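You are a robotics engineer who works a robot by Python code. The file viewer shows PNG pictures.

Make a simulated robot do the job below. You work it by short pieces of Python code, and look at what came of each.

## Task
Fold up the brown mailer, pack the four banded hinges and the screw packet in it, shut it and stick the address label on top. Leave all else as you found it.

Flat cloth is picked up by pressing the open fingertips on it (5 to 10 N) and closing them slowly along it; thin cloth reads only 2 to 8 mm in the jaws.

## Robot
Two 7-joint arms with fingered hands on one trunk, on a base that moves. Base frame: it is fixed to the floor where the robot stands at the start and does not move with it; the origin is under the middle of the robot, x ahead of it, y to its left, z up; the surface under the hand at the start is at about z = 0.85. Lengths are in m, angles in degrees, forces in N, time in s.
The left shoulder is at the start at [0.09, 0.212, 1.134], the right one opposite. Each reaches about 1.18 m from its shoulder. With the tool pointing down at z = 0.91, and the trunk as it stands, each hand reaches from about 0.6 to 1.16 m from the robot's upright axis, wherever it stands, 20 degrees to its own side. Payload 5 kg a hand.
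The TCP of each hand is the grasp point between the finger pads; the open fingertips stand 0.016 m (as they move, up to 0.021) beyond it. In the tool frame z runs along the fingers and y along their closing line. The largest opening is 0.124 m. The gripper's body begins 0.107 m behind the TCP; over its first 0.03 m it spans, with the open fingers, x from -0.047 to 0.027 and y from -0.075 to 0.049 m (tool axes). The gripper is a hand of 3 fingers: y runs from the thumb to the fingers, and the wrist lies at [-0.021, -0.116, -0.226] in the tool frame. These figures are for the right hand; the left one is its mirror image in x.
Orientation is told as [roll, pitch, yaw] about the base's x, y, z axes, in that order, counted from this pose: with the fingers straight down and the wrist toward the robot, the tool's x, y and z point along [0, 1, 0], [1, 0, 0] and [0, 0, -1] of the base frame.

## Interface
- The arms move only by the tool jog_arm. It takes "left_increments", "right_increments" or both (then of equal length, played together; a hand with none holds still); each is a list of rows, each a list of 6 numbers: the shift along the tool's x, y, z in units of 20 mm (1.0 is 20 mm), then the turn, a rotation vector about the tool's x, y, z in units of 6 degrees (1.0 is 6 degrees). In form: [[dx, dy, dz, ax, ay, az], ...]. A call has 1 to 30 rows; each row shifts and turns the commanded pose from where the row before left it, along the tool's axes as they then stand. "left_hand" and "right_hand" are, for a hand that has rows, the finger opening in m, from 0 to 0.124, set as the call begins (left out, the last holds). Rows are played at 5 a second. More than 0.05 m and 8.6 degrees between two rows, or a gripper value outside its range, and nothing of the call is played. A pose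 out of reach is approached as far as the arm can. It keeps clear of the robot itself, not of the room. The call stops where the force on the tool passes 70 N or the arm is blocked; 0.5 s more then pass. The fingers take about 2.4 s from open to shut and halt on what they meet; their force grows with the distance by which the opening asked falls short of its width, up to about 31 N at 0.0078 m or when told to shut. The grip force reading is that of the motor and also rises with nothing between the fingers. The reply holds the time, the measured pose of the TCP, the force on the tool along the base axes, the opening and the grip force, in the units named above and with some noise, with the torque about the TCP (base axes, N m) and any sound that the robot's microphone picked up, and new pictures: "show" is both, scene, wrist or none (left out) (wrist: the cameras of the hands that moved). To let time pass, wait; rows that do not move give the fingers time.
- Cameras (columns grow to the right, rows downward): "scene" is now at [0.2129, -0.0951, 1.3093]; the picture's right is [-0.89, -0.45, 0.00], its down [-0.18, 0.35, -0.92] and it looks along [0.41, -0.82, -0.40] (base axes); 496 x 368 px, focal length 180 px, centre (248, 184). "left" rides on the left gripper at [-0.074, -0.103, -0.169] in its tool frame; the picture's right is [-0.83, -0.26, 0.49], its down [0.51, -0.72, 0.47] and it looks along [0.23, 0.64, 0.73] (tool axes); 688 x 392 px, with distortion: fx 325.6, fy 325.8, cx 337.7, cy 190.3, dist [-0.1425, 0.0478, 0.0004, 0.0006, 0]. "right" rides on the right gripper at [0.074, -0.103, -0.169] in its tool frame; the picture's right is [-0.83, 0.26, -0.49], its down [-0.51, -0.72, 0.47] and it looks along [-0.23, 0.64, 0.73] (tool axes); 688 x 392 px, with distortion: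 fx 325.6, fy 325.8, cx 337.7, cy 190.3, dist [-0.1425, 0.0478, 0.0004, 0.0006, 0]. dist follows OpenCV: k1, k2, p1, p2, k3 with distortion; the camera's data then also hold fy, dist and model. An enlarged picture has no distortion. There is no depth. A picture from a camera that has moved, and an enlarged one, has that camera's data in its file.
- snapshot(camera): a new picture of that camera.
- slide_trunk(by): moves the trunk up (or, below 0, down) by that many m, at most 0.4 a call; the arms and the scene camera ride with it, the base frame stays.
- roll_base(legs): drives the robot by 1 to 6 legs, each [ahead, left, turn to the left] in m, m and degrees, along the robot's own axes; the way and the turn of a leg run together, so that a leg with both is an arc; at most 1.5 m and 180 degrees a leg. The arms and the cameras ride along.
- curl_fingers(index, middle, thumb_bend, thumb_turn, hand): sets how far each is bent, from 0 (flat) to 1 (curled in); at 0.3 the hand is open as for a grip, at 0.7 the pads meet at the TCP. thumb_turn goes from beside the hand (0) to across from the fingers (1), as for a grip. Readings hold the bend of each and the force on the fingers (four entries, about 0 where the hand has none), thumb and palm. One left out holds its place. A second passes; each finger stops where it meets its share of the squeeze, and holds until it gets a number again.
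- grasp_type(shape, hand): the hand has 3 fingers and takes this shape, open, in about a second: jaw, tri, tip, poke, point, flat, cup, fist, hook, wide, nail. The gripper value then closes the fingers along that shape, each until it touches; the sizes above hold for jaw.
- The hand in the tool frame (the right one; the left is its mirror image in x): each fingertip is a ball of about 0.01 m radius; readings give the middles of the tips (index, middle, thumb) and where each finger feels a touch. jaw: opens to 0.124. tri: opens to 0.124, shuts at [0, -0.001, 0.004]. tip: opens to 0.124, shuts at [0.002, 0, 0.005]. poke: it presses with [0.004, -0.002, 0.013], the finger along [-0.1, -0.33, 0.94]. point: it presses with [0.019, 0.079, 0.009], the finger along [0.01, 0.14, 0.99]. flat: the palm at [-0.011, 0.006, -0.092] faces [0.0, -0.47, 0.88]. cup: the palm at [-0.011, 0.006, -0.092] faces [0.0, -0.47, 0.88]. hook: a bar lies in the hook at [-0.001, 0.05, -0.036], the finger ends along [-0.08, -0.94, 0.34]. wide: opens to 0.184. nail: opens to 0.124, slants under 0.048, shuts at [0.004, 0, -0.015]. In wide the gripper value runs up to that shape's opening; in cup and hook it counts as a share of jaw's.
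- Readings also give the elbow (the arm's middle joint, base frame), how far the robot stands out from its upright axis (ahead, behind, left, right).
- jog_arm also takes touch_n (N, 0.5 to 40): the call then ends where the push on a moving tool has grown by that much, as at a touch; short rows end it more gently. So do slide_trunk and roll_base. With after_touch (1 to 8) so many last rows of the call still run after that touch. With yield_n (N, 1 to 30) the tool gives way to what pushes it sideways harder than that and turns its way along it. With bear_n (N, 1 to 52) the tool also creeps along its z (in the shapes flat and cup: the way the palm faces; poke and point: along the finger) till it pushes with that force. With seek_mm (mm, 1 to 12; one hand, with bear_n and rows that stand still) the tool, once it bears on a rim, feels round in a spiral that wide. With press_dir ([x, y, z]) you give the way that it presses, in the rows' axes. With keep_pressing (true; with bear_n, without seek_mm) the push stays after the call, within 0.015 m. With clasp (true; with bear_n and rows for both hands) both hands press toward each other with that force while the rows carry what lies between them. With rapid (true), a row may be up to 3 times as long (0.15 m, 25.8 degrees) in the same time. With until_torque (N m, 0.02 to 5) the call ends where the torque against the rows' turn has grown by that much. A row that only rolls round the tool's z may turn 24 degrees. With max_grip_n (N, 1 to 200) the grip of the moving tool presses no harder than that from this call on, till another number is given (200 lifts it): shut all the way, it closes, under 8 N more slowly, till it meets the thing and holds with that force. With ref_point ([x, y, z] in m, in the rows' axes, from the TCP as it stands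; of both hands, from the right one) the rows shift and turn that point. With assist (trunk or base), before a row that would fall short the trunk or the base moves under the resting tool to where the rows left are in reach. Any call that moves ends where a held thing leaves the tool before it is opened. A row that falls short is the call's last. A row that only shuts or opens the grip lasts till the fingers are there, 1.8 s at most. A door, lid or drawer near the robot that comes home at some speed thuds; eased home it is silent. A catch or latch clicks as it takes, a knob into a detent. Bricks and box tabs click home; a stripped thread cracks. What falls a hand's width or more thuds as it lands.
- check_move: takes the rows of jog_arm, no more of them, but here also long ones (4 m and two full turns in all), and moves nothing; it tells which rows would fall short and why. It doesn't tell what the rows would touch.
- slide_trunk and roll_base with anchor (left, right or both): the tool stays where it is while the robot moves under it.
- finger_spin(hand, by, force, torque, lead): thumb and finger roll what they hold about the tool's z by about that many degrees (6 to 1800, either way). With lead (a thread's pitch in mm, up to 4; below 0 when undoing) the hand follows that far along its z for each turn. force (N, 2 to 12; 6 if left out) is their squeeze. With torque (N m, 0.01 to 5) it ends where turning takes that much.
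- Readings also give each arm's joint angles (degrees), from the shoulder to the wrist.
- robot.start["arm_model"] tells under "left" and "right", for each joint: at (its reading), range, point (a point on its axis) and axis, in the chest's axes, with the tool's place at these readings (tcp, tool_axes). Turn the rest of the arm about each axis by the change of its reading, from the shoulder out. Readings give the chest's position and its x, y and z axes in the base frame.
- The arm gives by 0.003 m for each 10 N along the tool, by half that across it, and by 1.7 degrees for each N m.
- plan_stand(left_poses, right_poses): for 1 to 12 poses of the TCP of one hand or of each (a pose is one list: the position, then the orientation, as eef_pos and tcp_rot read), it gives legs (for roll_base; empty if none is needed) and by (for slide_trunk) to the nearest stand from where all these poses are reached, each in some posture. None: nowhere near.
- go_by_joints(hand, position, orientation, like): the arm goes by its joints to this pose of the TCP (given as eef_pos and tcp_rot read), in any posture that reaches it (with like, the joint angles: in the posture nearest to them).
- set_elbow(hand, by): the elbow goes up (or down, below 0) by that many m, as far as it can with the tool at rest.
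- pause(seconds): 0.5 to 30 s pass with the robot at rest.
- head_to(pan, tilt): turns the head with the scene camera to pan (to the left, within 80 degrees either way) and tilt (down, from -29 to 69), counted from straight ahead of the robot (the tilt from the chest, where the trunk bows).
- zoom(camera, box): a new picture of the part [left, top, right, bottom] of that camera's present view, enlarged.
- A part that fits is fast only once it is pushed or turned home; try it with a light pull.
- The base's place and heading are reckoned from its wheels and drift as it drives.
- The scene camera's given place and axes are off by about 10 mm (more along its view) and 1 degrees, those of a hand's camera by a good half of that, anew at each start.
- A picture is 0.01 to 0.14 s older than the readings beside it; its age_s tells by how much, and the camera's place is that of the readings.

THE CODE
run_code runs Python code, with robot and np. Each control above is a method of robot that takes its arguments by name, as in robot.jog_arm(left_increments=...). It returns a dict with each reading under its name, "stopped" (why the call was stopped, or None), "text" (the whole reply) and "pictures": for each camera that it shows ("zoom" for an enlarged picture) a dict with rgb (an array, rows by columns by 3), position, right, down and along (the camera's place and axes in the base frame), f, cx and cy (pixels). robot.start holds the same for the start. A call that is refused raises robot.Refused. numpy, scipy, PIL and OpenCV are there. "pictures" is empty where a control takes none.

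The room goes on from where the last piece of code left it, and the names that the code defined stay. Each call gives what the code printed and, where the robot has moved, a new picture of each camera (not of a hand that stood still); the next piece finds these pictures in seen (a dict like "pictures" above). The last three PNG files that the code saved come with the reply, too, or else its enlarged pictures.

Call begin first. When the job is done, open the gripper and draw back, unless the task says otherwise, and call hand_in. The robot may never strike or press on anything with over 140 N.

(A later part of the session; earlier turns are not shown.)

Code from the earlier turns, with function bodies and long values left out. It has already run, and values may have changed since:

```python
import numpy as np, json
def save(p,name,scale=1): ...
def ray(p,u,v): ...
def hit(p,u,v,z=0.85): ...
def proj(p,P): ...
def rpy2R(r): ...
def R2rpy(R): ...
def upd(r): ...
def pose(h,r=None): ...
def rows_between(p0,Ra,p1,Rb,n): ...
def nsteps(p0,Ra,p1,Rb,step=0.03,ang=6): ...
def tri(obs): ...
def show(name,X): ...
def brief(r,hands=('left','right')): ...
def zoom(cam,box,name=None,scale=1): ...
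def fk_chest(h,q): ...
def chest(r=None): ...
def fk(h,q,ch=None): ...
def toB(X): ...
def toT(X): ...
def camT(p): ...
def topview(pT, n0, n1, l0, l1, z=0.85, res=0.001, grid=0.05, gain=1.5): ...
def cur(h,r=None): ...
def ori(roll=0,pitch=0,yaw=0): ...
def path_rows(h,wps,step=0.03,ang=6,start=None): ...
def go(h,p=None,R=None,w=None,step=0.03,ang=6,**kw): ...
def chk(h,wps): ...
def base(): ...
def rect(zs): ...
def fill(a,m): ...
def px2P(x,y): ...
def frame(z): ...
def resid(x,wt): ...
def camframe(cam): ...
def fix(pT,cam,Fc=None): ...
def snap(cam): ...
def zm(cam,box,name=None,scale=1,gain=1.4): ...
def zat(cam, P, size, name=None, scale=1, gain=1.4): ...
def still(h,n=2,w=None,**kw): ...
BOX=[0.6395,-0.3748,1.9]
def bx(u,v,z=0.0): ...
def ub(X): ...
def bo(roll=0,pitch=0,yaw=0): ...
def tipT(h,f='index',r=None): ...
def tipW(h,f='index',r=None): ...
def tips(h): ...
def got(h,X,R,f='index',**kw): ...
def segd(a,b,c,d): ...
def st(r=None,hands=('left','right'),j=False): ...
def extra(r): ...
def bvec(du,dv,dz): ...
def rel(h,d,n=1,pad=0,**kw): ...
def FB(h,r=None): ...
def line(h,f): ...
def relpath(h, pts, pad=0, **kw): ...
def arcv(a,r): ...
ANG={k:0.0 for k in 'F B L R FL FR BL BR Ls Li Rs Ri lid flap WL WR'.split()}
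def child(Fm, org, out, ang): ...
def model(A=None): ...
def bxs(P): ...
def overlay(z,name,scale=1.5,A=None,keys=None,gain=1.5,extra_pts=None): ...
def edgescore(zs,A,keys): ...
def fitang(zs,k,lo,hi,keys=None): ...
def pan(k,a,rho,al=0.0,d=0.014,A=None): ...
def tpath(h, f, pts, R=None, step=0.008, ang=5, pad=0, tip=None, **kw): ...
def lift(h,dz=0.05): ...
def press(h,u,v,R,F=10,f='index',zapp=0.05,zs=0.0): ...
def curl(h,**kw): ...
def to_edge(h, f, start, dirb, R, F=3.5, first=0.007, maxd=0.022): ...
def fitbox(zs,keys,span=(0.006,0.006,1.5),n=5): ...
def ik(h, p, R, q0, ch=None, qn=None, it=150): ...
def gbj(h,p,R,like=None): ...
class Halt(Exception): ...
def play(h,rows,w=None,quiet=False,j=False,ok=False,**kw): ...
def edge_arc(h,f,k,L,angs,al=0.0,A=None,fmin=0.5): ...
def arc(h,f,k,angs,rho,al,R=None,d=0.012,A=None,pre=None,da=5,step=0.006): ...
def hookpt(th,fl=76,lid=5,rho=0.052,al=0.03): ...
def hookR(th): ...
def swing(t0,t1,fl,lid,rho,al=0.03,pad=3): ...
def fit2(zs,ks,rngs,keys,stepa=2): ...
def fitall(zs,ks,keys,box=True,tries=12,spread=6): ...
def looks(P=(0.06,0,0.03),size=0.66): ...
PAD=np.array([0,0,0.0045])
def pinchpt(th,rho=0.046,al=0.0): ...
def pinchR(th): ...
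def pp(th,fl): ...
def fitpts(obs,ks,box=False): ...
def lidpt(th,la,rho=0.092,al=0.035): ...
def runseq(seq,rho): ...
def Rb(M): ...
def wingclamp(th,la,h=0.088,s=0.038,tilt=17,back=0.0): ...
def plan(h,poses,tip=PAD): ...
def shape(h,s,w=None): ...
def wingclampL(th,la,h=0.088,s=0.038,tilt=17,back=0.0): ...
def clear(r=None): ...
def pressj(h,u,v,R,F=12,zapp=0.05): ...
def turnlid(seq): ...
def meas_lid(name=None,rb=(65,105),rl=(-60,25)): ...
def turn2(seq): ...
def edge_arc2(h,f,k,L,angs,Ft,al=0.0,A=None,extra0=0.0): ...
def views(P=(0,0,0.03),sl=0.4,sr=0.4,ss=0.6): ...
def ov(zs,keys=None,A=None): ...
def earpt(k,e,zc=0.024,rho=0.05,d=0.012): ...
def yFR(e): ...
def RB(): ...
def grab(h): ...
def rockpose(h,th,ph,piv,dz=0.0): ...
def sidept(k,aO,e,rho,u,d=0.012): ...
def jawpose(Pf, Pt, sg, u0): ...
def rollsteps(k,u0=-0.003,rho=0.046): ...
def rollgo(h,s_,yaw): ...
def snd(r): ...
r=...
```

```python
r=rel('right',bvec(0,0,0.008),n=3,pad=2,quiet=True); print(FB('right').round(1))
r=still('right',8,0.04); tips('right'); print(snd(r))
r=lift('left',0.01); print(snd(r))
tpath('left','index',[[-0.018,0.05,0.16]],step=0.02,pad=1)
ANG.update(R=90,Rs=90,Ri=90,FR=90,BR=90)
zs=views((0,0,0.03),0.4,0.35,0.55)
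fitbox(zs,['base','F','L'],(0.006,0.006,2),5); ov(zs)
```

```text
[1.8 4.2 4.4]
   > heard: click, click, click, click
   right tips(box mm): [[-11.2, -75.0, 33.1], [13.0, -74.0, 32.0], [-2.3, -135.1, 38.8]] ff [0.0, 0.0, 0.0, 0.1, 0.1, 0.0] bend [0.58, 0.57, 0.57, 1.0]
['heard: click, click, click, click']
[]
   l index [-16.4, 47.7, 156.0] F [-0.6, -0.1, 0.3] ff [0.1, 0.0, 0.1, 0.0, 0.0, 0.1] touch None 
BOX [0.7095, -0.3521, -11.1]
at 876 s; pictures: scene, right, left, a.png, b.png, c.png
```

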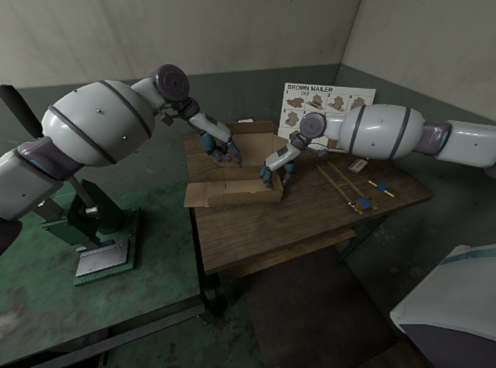

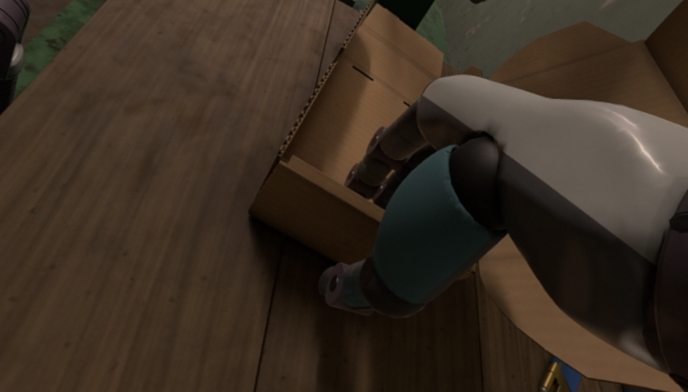

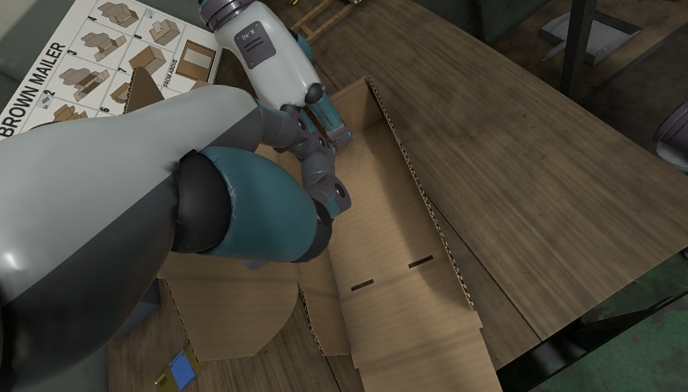

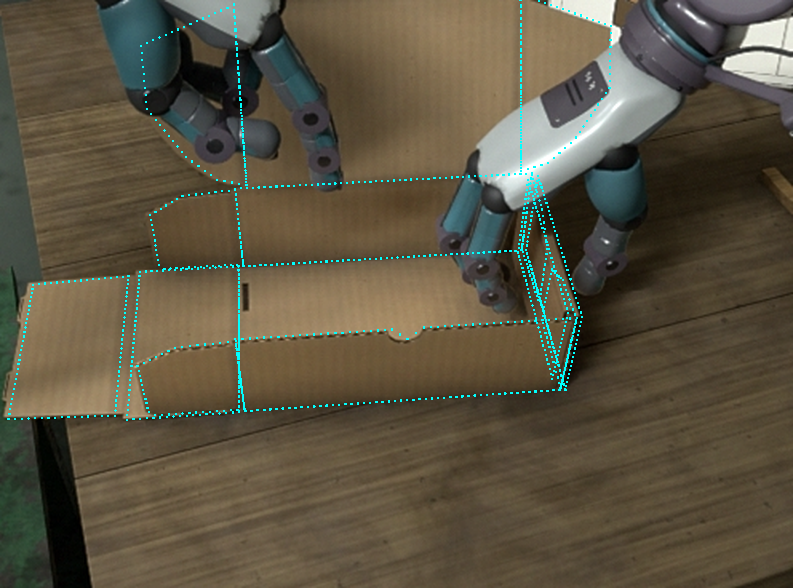

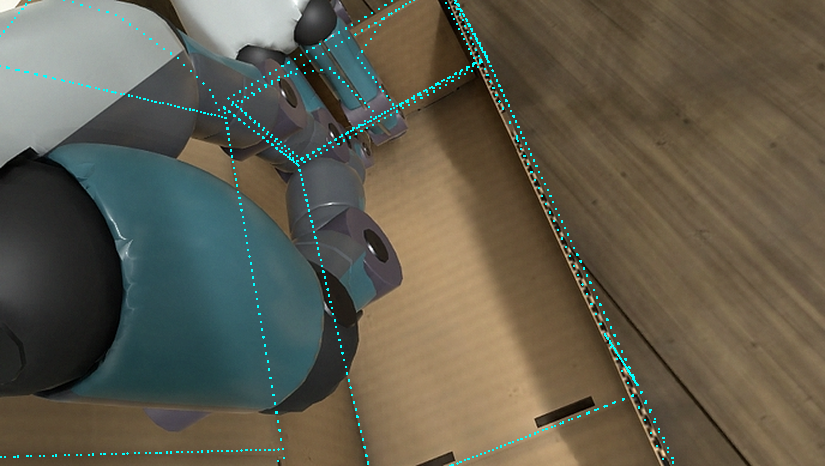

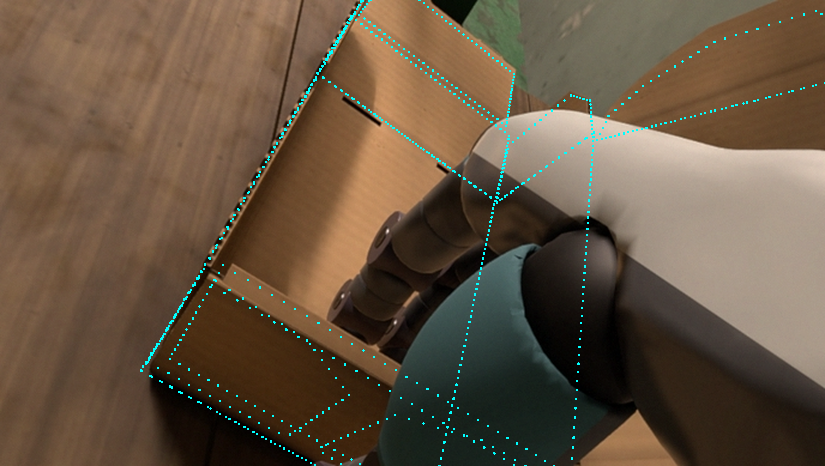

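```python
tpath('right','index',[[-0.003,-0.104,0.13]],bo(0,0,90),step=0.02,pad=1,tip=PAD)
tpath('left','index',[[0.01,0.06,0.13]],bo(0,0,-85),step=0.02,pad=2)
zs=[zat('scene',bx(-0.0,-0.1,0.04),0.2,'a.png',1.6,gain=2.2),zat('left',bx(-0.0,-0.1,0.01),0.16,'b.png',1.2,gain=2),zat('right',bx(-0.0,-0.105,0.05),0.2,'c.png',1.2,gain=2)]
```

```text
r index [-10.5, -75.7, 126.9] F [-0.8, 0.2, -0.2] ff [0.0, 0.0, 0.1, 0.1, 0.0, 0.0] touch None 
   l index [9.3, 59.2, 130.9] F [0.4, 0.4, -0.6] ff [0.0, 0.0, 0.0, 0.1, 0.0, 0.0] touch None
at 879 s; pictures: scene, right, left, a.png, b.png, c.png
```

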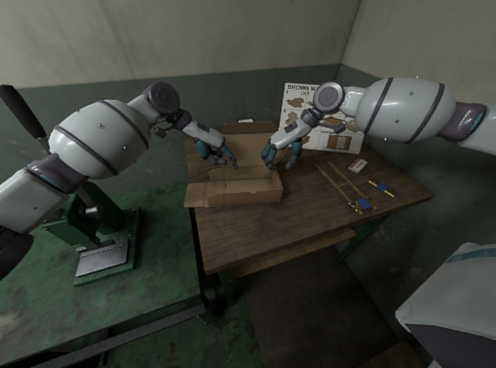

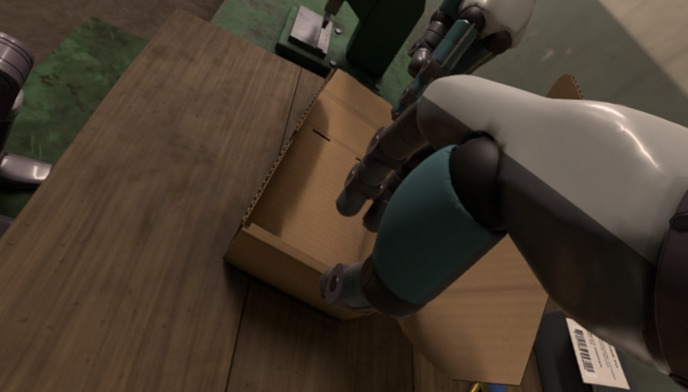

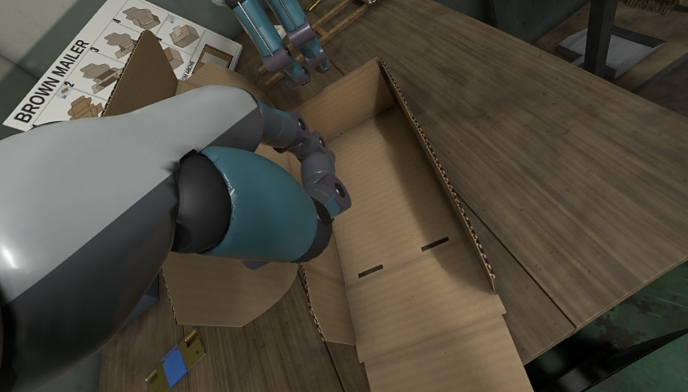

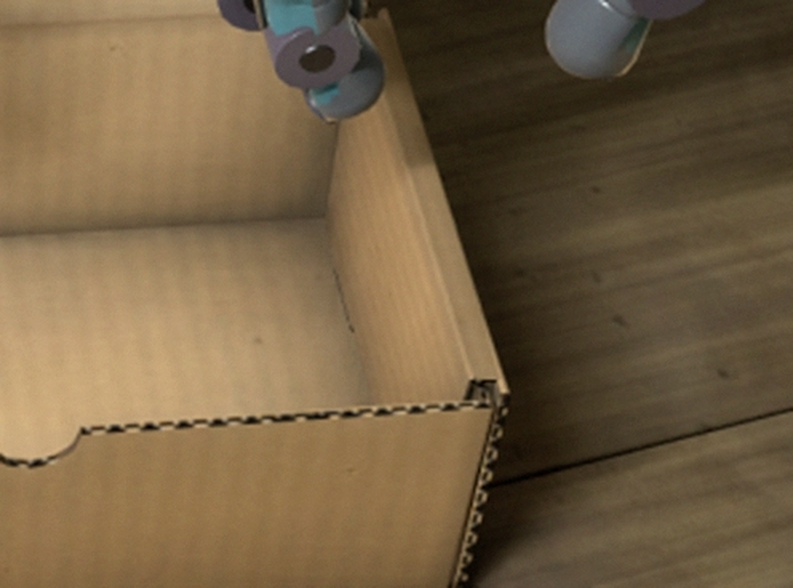

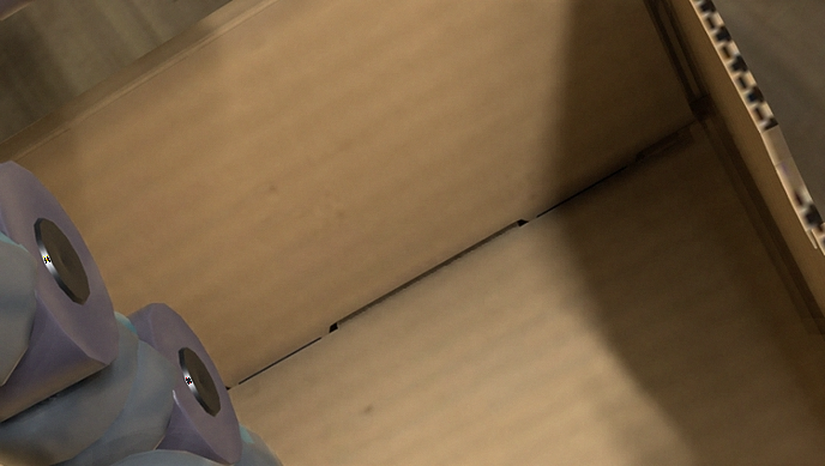

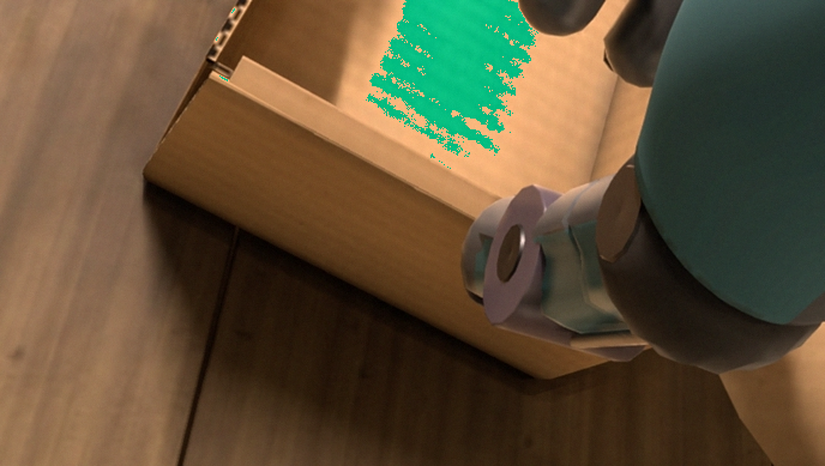

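```python
ANG.update(F=89)
tpath('left','index',[[-0.02,0.10,0.20]],bo(0,0,-80),step=0.02,pad=0)
tpath('right','index',[[-0.002,-0.1055,0.052]],bo(0,0,90),step=0.015,pad=1,tip=PAD)
r=still('right',8,0.0,max_grip_n=14); tips('right'); print(FB('right').round(1),r['right_grip_width'],snd(r))
p0=cur('right')[0]
r=rel('right',bvec(0,0,0.001),n=1,quiet=True)
r=rel('right',bvec(0.0,-0.105,0),n=14,pad=3); print(FB('right').round(1),snd(r))
d=cur('right')[0]-p0; BOX[0]+=d[0]; BOX[1]+=d[1]
zs=views((0,0.05,0.03),0.45,0.45,0.6)
fitbox(zs,['base','F','L','Li'],(0.006,0.006,2),5); ov(zs)
```

```text
l index [-20.2, 101.8, 200.4] F [0.3, 0.2, 0.3] ff [0.1, 0.1, 0.0, 0.0, 0.0, 0.0] touch None 
   r index [-13.1, -77.8, 52.7] F [-0.7, -0.6, -0.1] ff [0.1, 0.0, 0.0, 0.0, 0.0, 0.0] touch None 
   right tips(box mm): [[-13.5, -97.7, 51.8], [11.0, -97.5, 52.4], [-3.8, -121.9, 52.8]] ff [8.1, 4.9, 0.1, 0.1, 13.0, 0.0] bend [0.7, 0.7, 0.67, 1.0]
[-0.1  0.1  0.2] 0.0044 []
t=888.8
  r p=[0.6631, -0.5582, 0.9087] rpy=[0.4, 0.1, 78.8] F=[-0.8, 0.5, -0.3] w=0.0044 gf=13.9
[-0.5 -0.1  0. ] []
BOX [0.6864, -0.4588, -10.88]
at 889 s; pictures: scene, right, left, a.png, b.png, c.png
```

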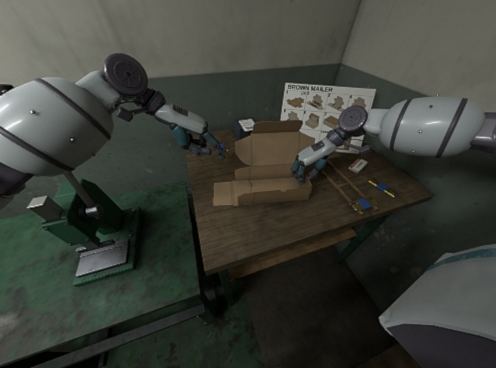

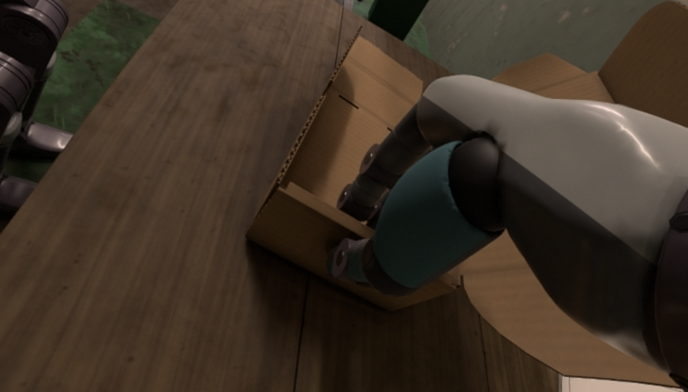

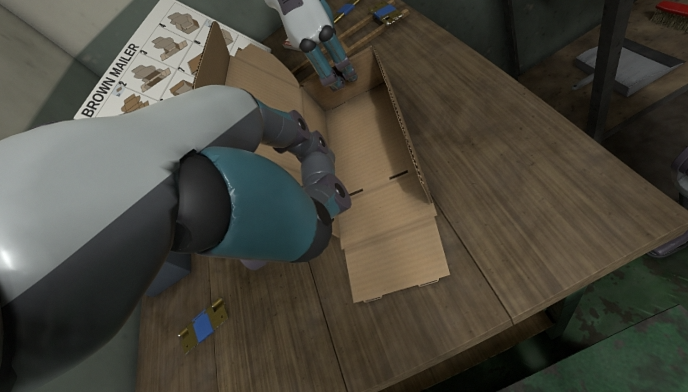

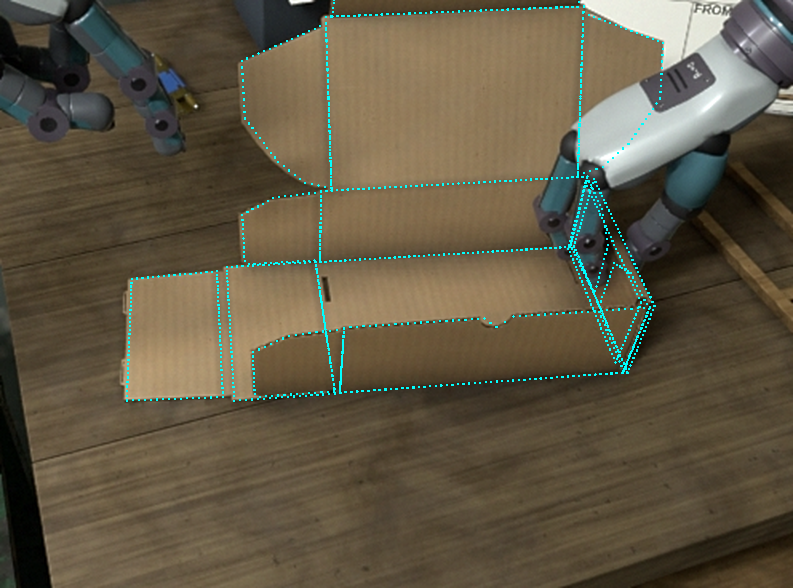

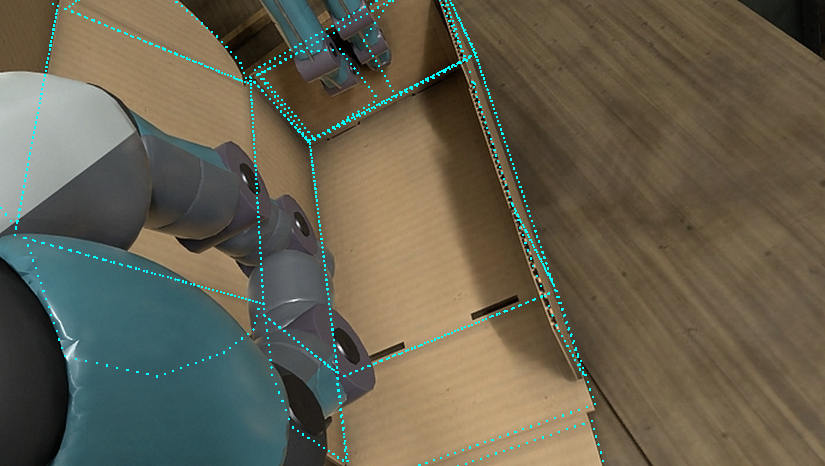

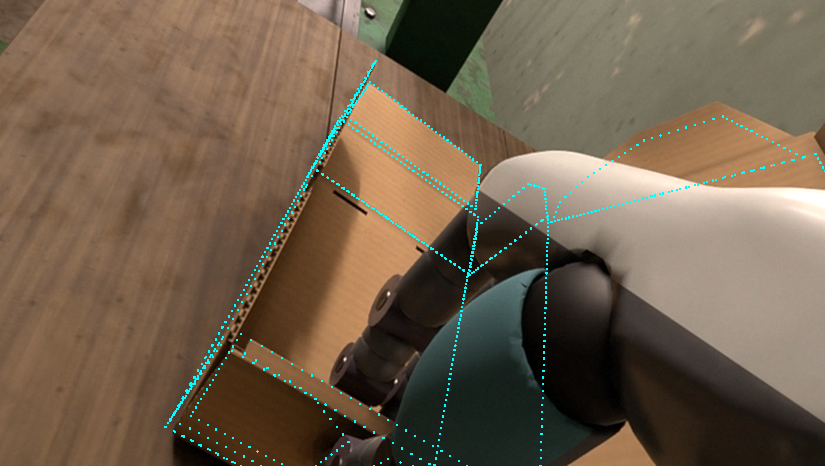

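```python
r=still('right',4,0.0,max_grip_n=22)
r=still('right',5,bear_n=12,keep_pressing=True); tips('right'); print(FB('right').round(1),snd(r))
es=[-15,0,20,40,60,80,100,115,128]
yw=lambda e: np.interp(e,[0,110],[-55,-88])
for e in es: print(e,earpt('FL',e).round(4),earpt('BL',e).round(4))
t=tipT('left')
plan('left',[(earpt('FL',e),bo(0,0,yw(e))) for e in (-15,40,80,128)]+[(earpt('BL',e),bo(0,-6,-96)) for e in (-15,60,128)],tip=t)
plan('left',[([-0.012,0.274,0.015],bo(0,-6,-90)),([-0.004,0.19,0.11],bo(0,-14,-90))],tip=np.array([0,-0.032,-0.012]))
P0=earpt('FL',-15)
tpath('left','index',[[P0[0],P0[1],0.17],[P0[0],P0[1],0.10]],bo(0,0,-55),step=0.02,pad=2)
zs=views((0,0.1,0.03),0.35,0.45,0.45); ov(zs)
```

```text
right tips(box mm): [[-11.1, -92.8, 53.9], [13.0, -91.1, 53.4], [-3.3, -116.2, 54.6]] ff [15.1, 8.4, 0.1, 0.0, 24.4, 0.0] bend [0.7, 0.7, 0.67, 1.0]
[-0.5 -1.   8.7] []
-15 [-0.0924  0.1507  0.0236] [0.0934 0.1507 0.0222]
0 [-0.0799  0.1555  0.0238] [0.0809 0.1555 0.0231]
20 [-0.062   0.1566  0.0241] [0.0632 0.1566 0.0244]
40 [-0.0449  0.1515  0.0244] [0.0461 0.1515 0.0255]
60 [-0.0306  0.1409  0.0246] [0.0318 0.1409 0.0266]
80 [-0.0207  0.126   0.0248] [0.0219 0.126  0.0272]
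100 [-0.0166  0.1086  0.0249] [0.0178 0.1086 0.0275]
115 [-0.0175  0.0952  0.0249] [0.0187 0.0952 0.0275]
128 [-0.0211  0.0842  0.0248] [0.0223 0.0842 0.0272]
[ 87.  27. -78. 112.  64. -61.   3.] e0.000 el [0.39 0.29 1.05] wr [ 0.58 -0.1   1.1 ] {'lever': 0.261, 'press': 0.227, 'shelf': 0.16, 'elbz': 0.314}
[ 91.  22. -78.  98.  80. -60. -20.] e0.000 el [0.42 0.26 1.07] wr [ 0.67 -0.1   1.1 ] {'lever': 0.216, 'press': 0.196, 'shelf': 0.16, 'elbz': 0.333}
[ 92.  14. -78.  86.  89. -64. -39.] e0.000 el [0.45 0.21 1.08] wr [ 0.73 -0.14  1.1 ] {'lever': 0.206, 'press': 0.194, 'shelf': 0.16, 'elbz': 0.34}
[ 93.   8. -78.  79.  93. -68. -48.] e0.000 el [0.47 0.16 1.08] wr [ 0.75 -0.19  1.1 ] {'lever': 0.221, 'press': 0.209, 'shelf': 0.16, 'elbz': 0.344}
[ 97.  -7. -71.  36. 105. -80. -84.] e0.000 el [0.5  0.04 1.12] wr [ 0.91 -0.13  1.08] {'lever': 0.223, 'press': 0.263, 'shelf': 0.16, 'elbz': 0.378}
[ 93.   4. -73.  59. 104. -76. -72.] e0.000 el [0.48 0.12 1.09] wr [ 0.84 -0.13  1.08] {'lever': 0.195, 'press': 0.211, 'shelf': 0.16, 'elbz': 0.346}
[ 93.   1. -74.  61. 102. -73. -68.] e0.000 el [0.49 0.1  1.08] wr [ 0.82 -0.19  1.08] {'lever': 0.225, 'press': 0.232, 'shelf': 0.16, 'elbz': 0.343}
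[ 87.  14. -71.  79.  97. -71. -60.] e0.000 el [0.44 0.21 1.05] wr [ 0.77 -0.09  1.07] {'lever': 0.179, 'press': 0.182, 'shelf': 0.16, 'elbz': 0.305}
[ 90.   9. -67.  80. 101. -70. -53.] e0.000 el [0.46 0.17 1.07] wr [ 0.76 -0.14  1.15] {'lever': 0.209, 'press': 0.204, 'shelf': 0.16, 'elbz': 0.325}
   l index [-93.6, 150.0, 98.4] F [-0.1, 0.0, -0.0] ff [0.0, 0.0, 0.0, 0.1, 0.0, 0.0] touch None
at 894 s; pictures: scene, left, a.png, b.png, c.png
```

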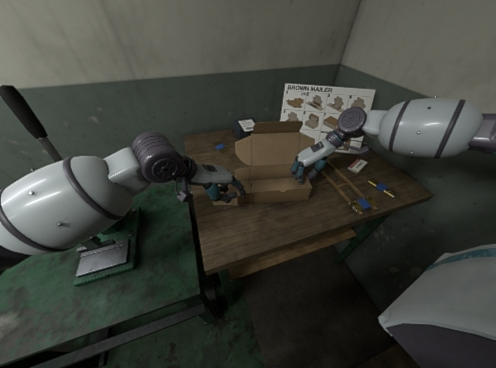

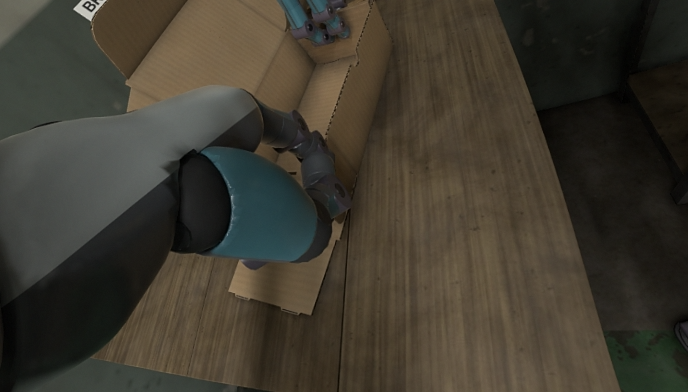

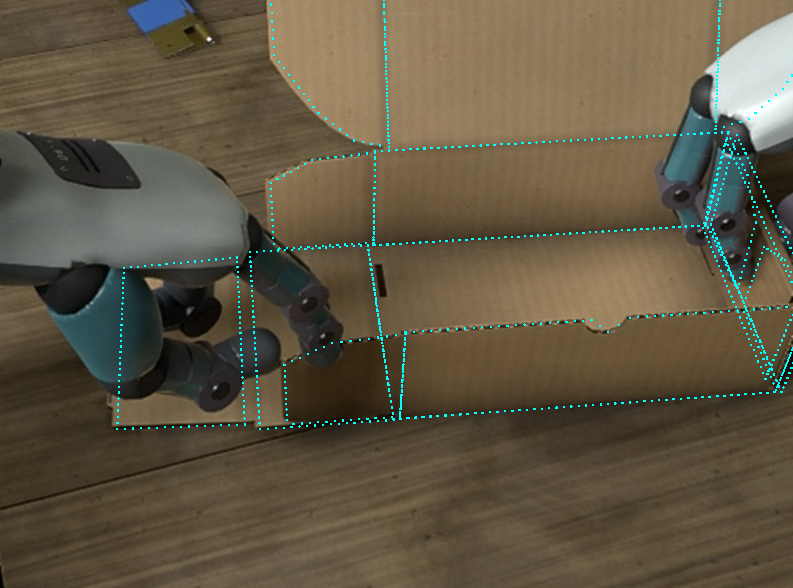

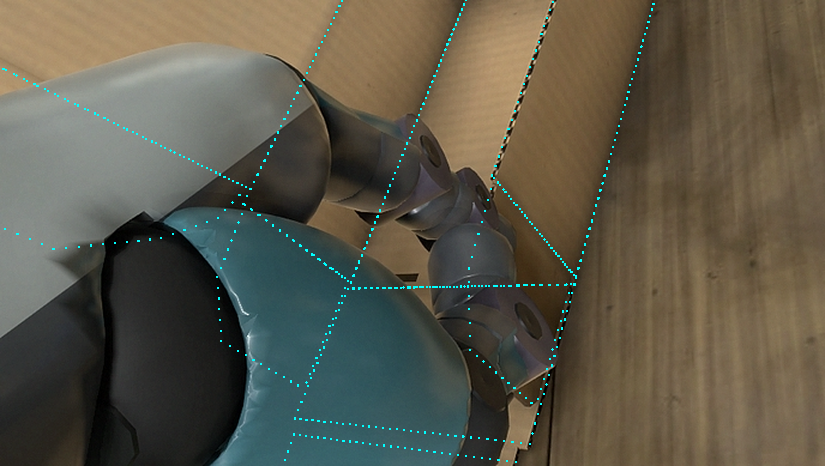

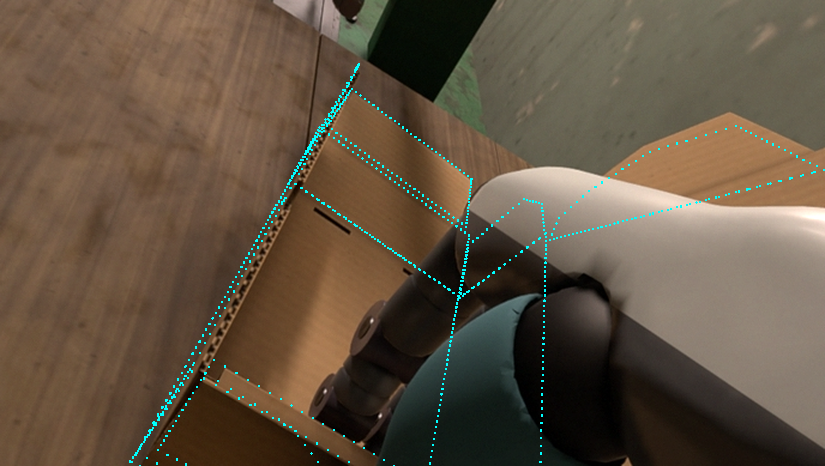

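```python
tpath('left','index',[[P0[0],P0[1],0.06],P0],bo(0,0,-55),step=0.012,pad=1)
es=list(range(-10,61,7))
tpath('left','index',[earpt('FL',e) for e in es],[bo(0,0,yw(e)) for e in es],step=0.007,pad=2); line('right','index')
es=list(range(66,128,6))+[128]
tpath('left','index',[earpt('FL',e) for e in es],[bo(0,0,yw(e)) for e in es],step=0.007,pad=5); line('right','index')
zs=views((0,0.1,0.03),0.3,0.35,0.35); ov(zs,A={'FL':128})
```

```text
l index [-91.9, 150.2, 22.4] F [0.2, 0.3, 0.6] ff [0.0, 0.1, 0.0, 0.0, 0.0, 0.0] touch None 
   l index [-31.0, 136.3, 25.9] F [-0.4, 1.3, 0.2] ff [0.9, 0.1, 0.0, 0.1, 0.1, 0.0] touch [[-0.0151, 0.0892, -0.0042], None, None] 
   r index [-12.4, -91.8, 53.3] F [1.2, -1.0, 11.0] ff [14.7, 8.3, 0.0, 0.1, 23.8, 0.0] touch [[0.0093, 0.0029, 0.0045], [-0.0162, 0.0029, 0.0041], [0.0003, -0.0077, 0.0029]] 
   l index [-19.9, 86.1, 26.6] F [0.5, 1.1, 0.4] ff [1.0, 0.0, 0.0, 0.0, 0.0, 0.0] touch [[-0.0247, 0.086, -0.0028], None, None] 
   r index [-11.7, -92.9, 52.4] F [2.2, 0.1, 12.5] ff [14.3, 9.4, 0.0, 0.0, 23.7, 0.0] touch [[0.0097, 0.0032, 0.0051], [-0.0156, 0.0032, 0.0048], [-0.0002, -0.0069, 0.0025]]
at 905 s; pictures: scene, left, a.png, b.png, c.png
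```

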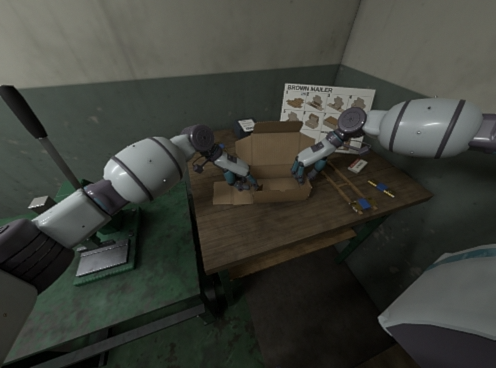

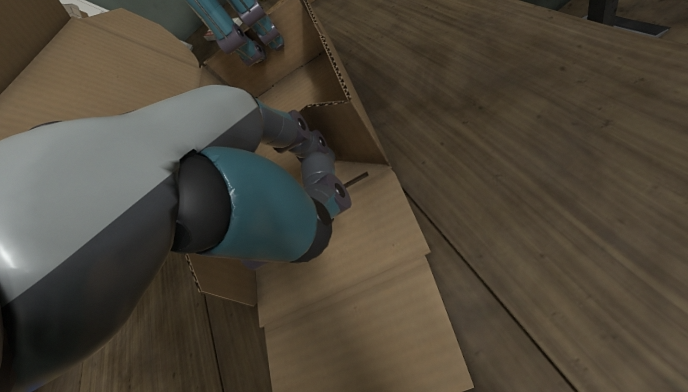

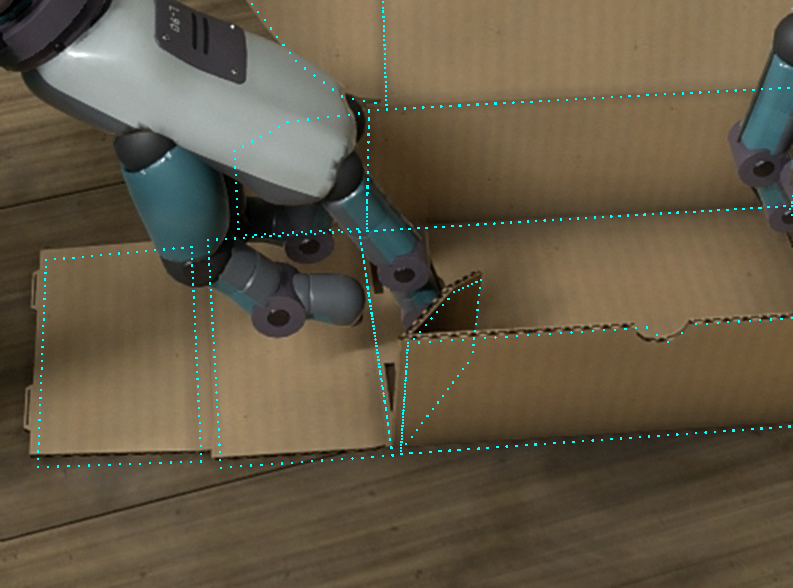

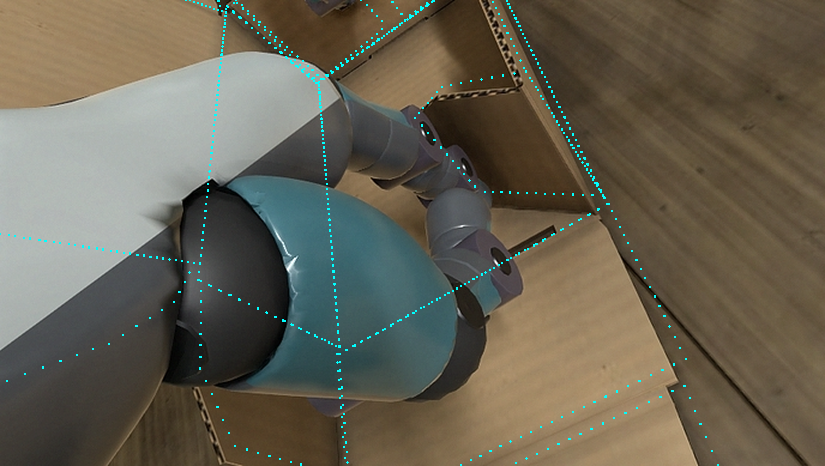

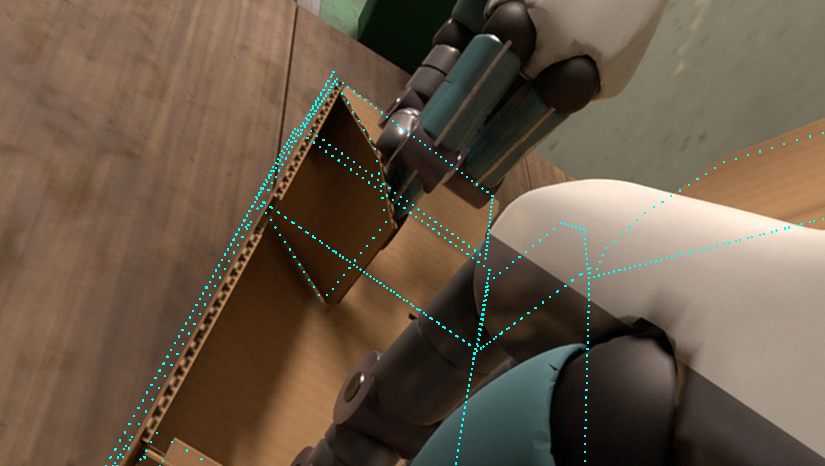

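```python
tpath('left','index',[earpt('FL',110),earpt('FL',90),[-0.018,0.14,0.027],[-0.018,0.155,0.03]],bo(0,0,-88),step=0.008,pad=1)
tpath('left','index',[[-0.018,0.19,0.11]],bo(0,0,-90),step=0.02,pad=3)
zs=views((0,0.1,0.03),0.3,0.35,0.4)
fitbox(zs,['base','L','Li'],(0.006,0.006,2),5)
print(fitang(zs,'FL',70,110,['FL'])); ov(zs)
```

```text
l index [-18.9, 157.6, 30.2] F [0.8, -0.3, -0.3] ff [0.0, 0.0, 0.0, 0.0, 0.0, 0.0] touch None 
   l index [-17.1, 191.5, 110.8] F [-0.2, 0.2, 0.0] ff [0.1, 0.0, 0.0, 0.1, 0.1, 0.0] touch None 
BOX [0.6858, -0.459, -12.44]
FL 83.5
83.5
at 909 s; pictures: scene, left, a.png, b.png, c.png
```

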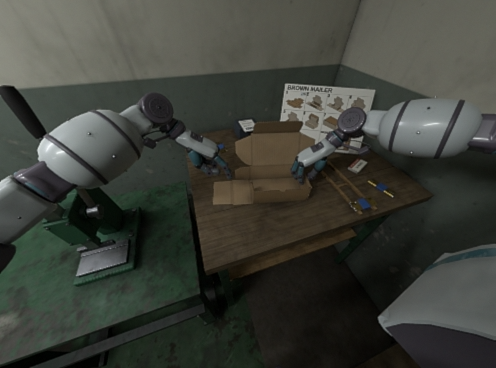

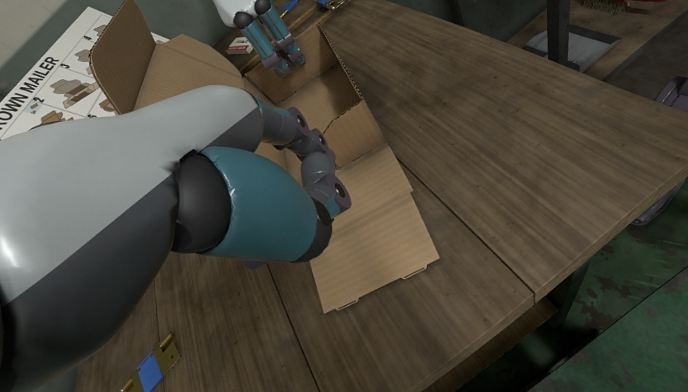

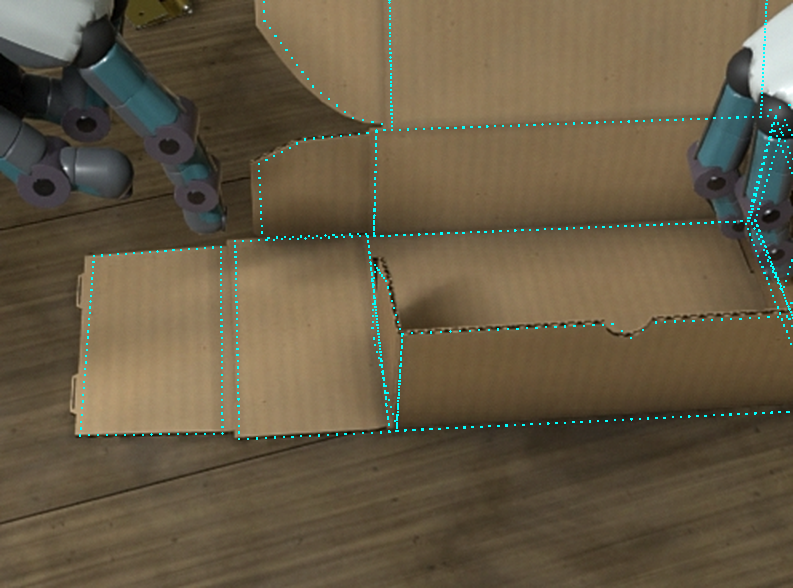

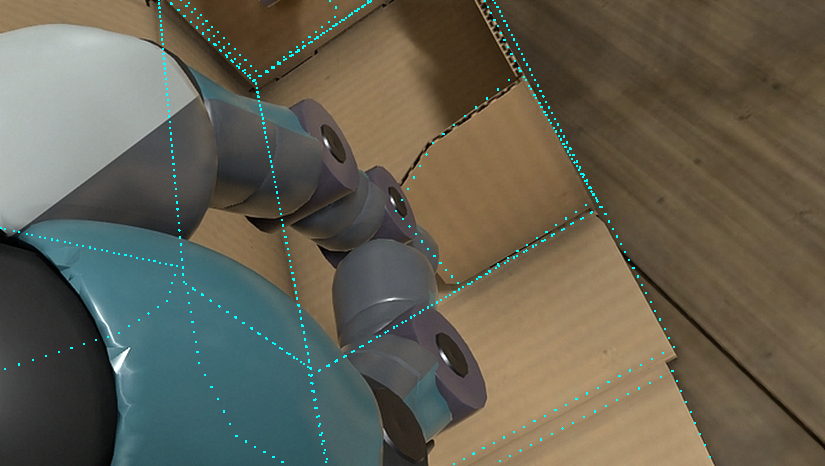

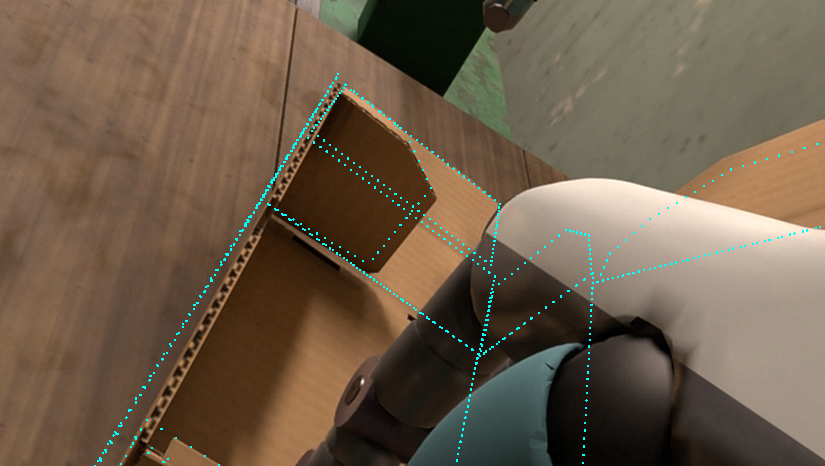

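```python
ANG['FL']=87; BOX[1]+=0.0015
Rk=bo(0,-6,-96)
P0=earpt('BL',-15)
tpath('left','index',[[0.0,0.22,0.11],[P0[0],0.215,0.09],[P0[0],0.205,0.024],P0],Rk,step=0.015,pad=2)
z0=zat('scene',bx(0.06,0.14,0.05),0.3,'c.png',1.4)
es=list(range(-10,61,7))
tpath('left','index',[earpt('BL',e) for e in es],Rk,step=0.007,pad=2); line('right','index')
z1=zat('scene',bx(0.03,0.12,0.05),0.3,'a.png',1.4); z2=zat('right',bx(0.03,0.12,0.05),0.3,'b.png',1.2)
```

```text
l index [92.3, 149.8, 20.0] F [0.2, -0.4, 0.2] ff [0.0, 0.1, 0.1, 0.0, 0.0, 0.0] touch None 
   l index [32.0, 141.7, 27.4] F [0.8, 1.1, -0.2] ff [1.1, 0.0, 0.1, 0.0, 0.1, 0.1] touch [[-0.0257, 0.0848, -0.0028], None, None] 
   r index [-8.7, -93.3, 52.2] F [-0.7, -0.2, 11.4] ff [14.3, 10.4, 0.0, 0.0, 24.6, 0.0] touch [[0.0084, 0.0014, 0.005], [-0.017, 0.0021, 0.0055], [0.0008, -0.0069, 0.003]]
at 916 s; pictures: scene, left, c.png, a.png, b.png
```

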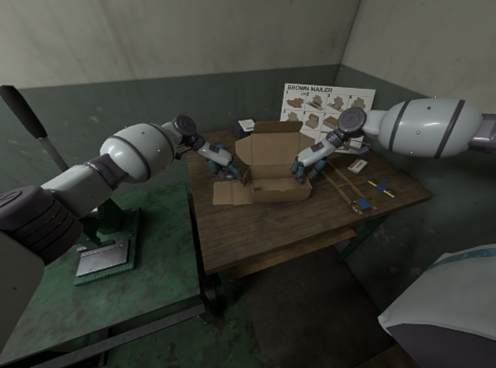

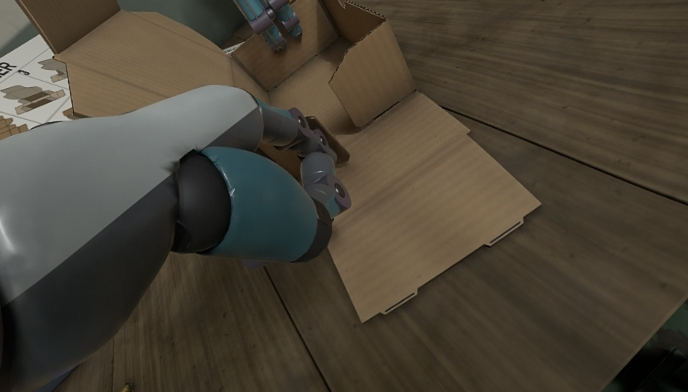

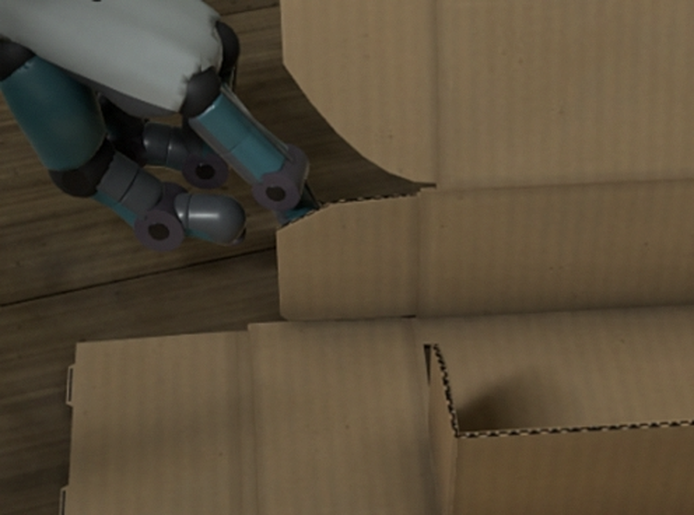

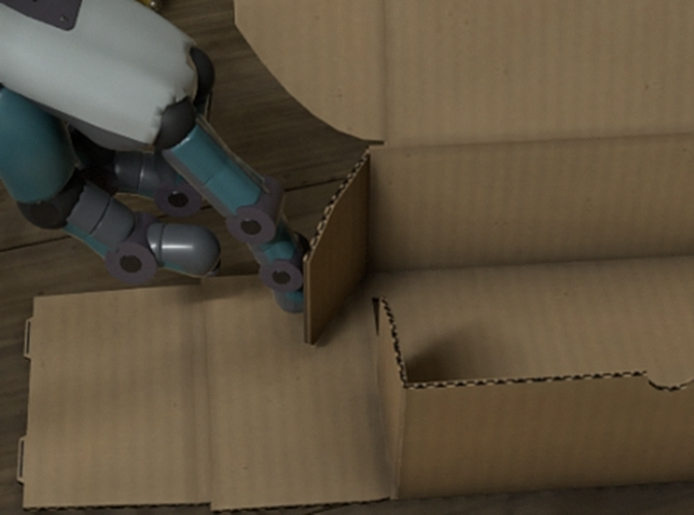

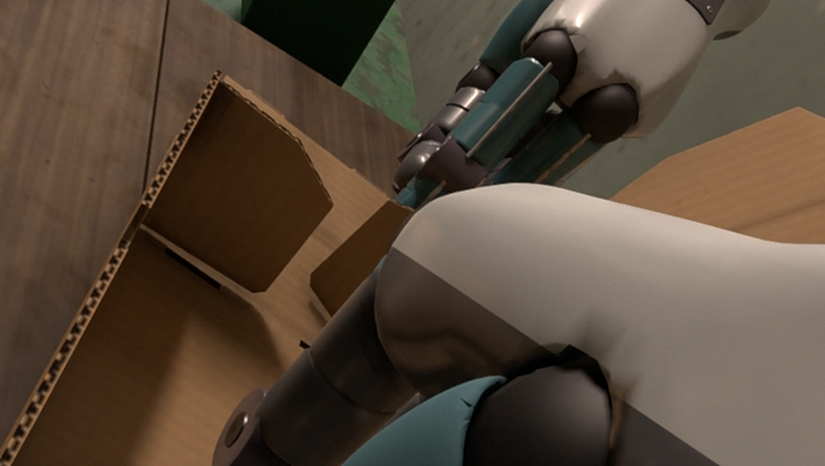

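```python
es=list(range(66,129,6))+[130]
tpath('left','index',[earpt('BL',e) for e in es],[bo(0,-6,np.interp(e,[66,120],[-96,-92])) for e in es],step=0.007,pad=5); line('right','index')
z0=zat('scene',bx(0.03,0.1,0.05),0.3,'d.png',1.4)
tpath('left','index',[earpt('BL',110),earpt('BL',90),[0.015,0.14,0.028],[0.01,0.16,0.03]],bo(0,-6,-92),step=0.008,pad=1)
tpath('left','index',[[-0.0,0.2,0.12]],bo(0,0,-90),step=0.02,pad=3)
zs=views((0,0.1,0.03),0.3,0.35,0.4)
fitbox(zs,['base','L','Li'],(0.006,0.006,2),5)
ANG['BL']=87; ov(zs)
```

```text
l index [21.3, 81.6, 28.1] F [-0.5, 0.7, -0.2] ff [0.8, 0.0, 0.0, 0.0, 0.1, 0.0] touch [[-0.0137, 0.0871, 0.007], None, None] 
   r index [-8.7, -93.3, 52.1] F [0.1, 0.3, 11.5] ff [14.2, 10.3, 0.0, 0.0, 24.4, 0.0] touch [[0.0091, 0.0021, 0.0052], [-0.0159, 0.0027, 0.0046], [0.0004, -0.0066, 0.0033]] 
   l index [13.4, 160.9, 27.7] F [0.4, 1.2, 0.3] ff [0.1, 0.1, 0.0, 0.0, 0.0, 0.1] touch None 
   l index [0.7, 198.8, 119.3] F [-0.1, -0.1, 0.2] ff [0.0, 0.0, 0.1, 0.1, 0.1, 0.0] touch None 
BOX [0.6873, -0.4594, -11.69]
at 925 s; pictures: scene, left, a.png, b.png, c.png
```

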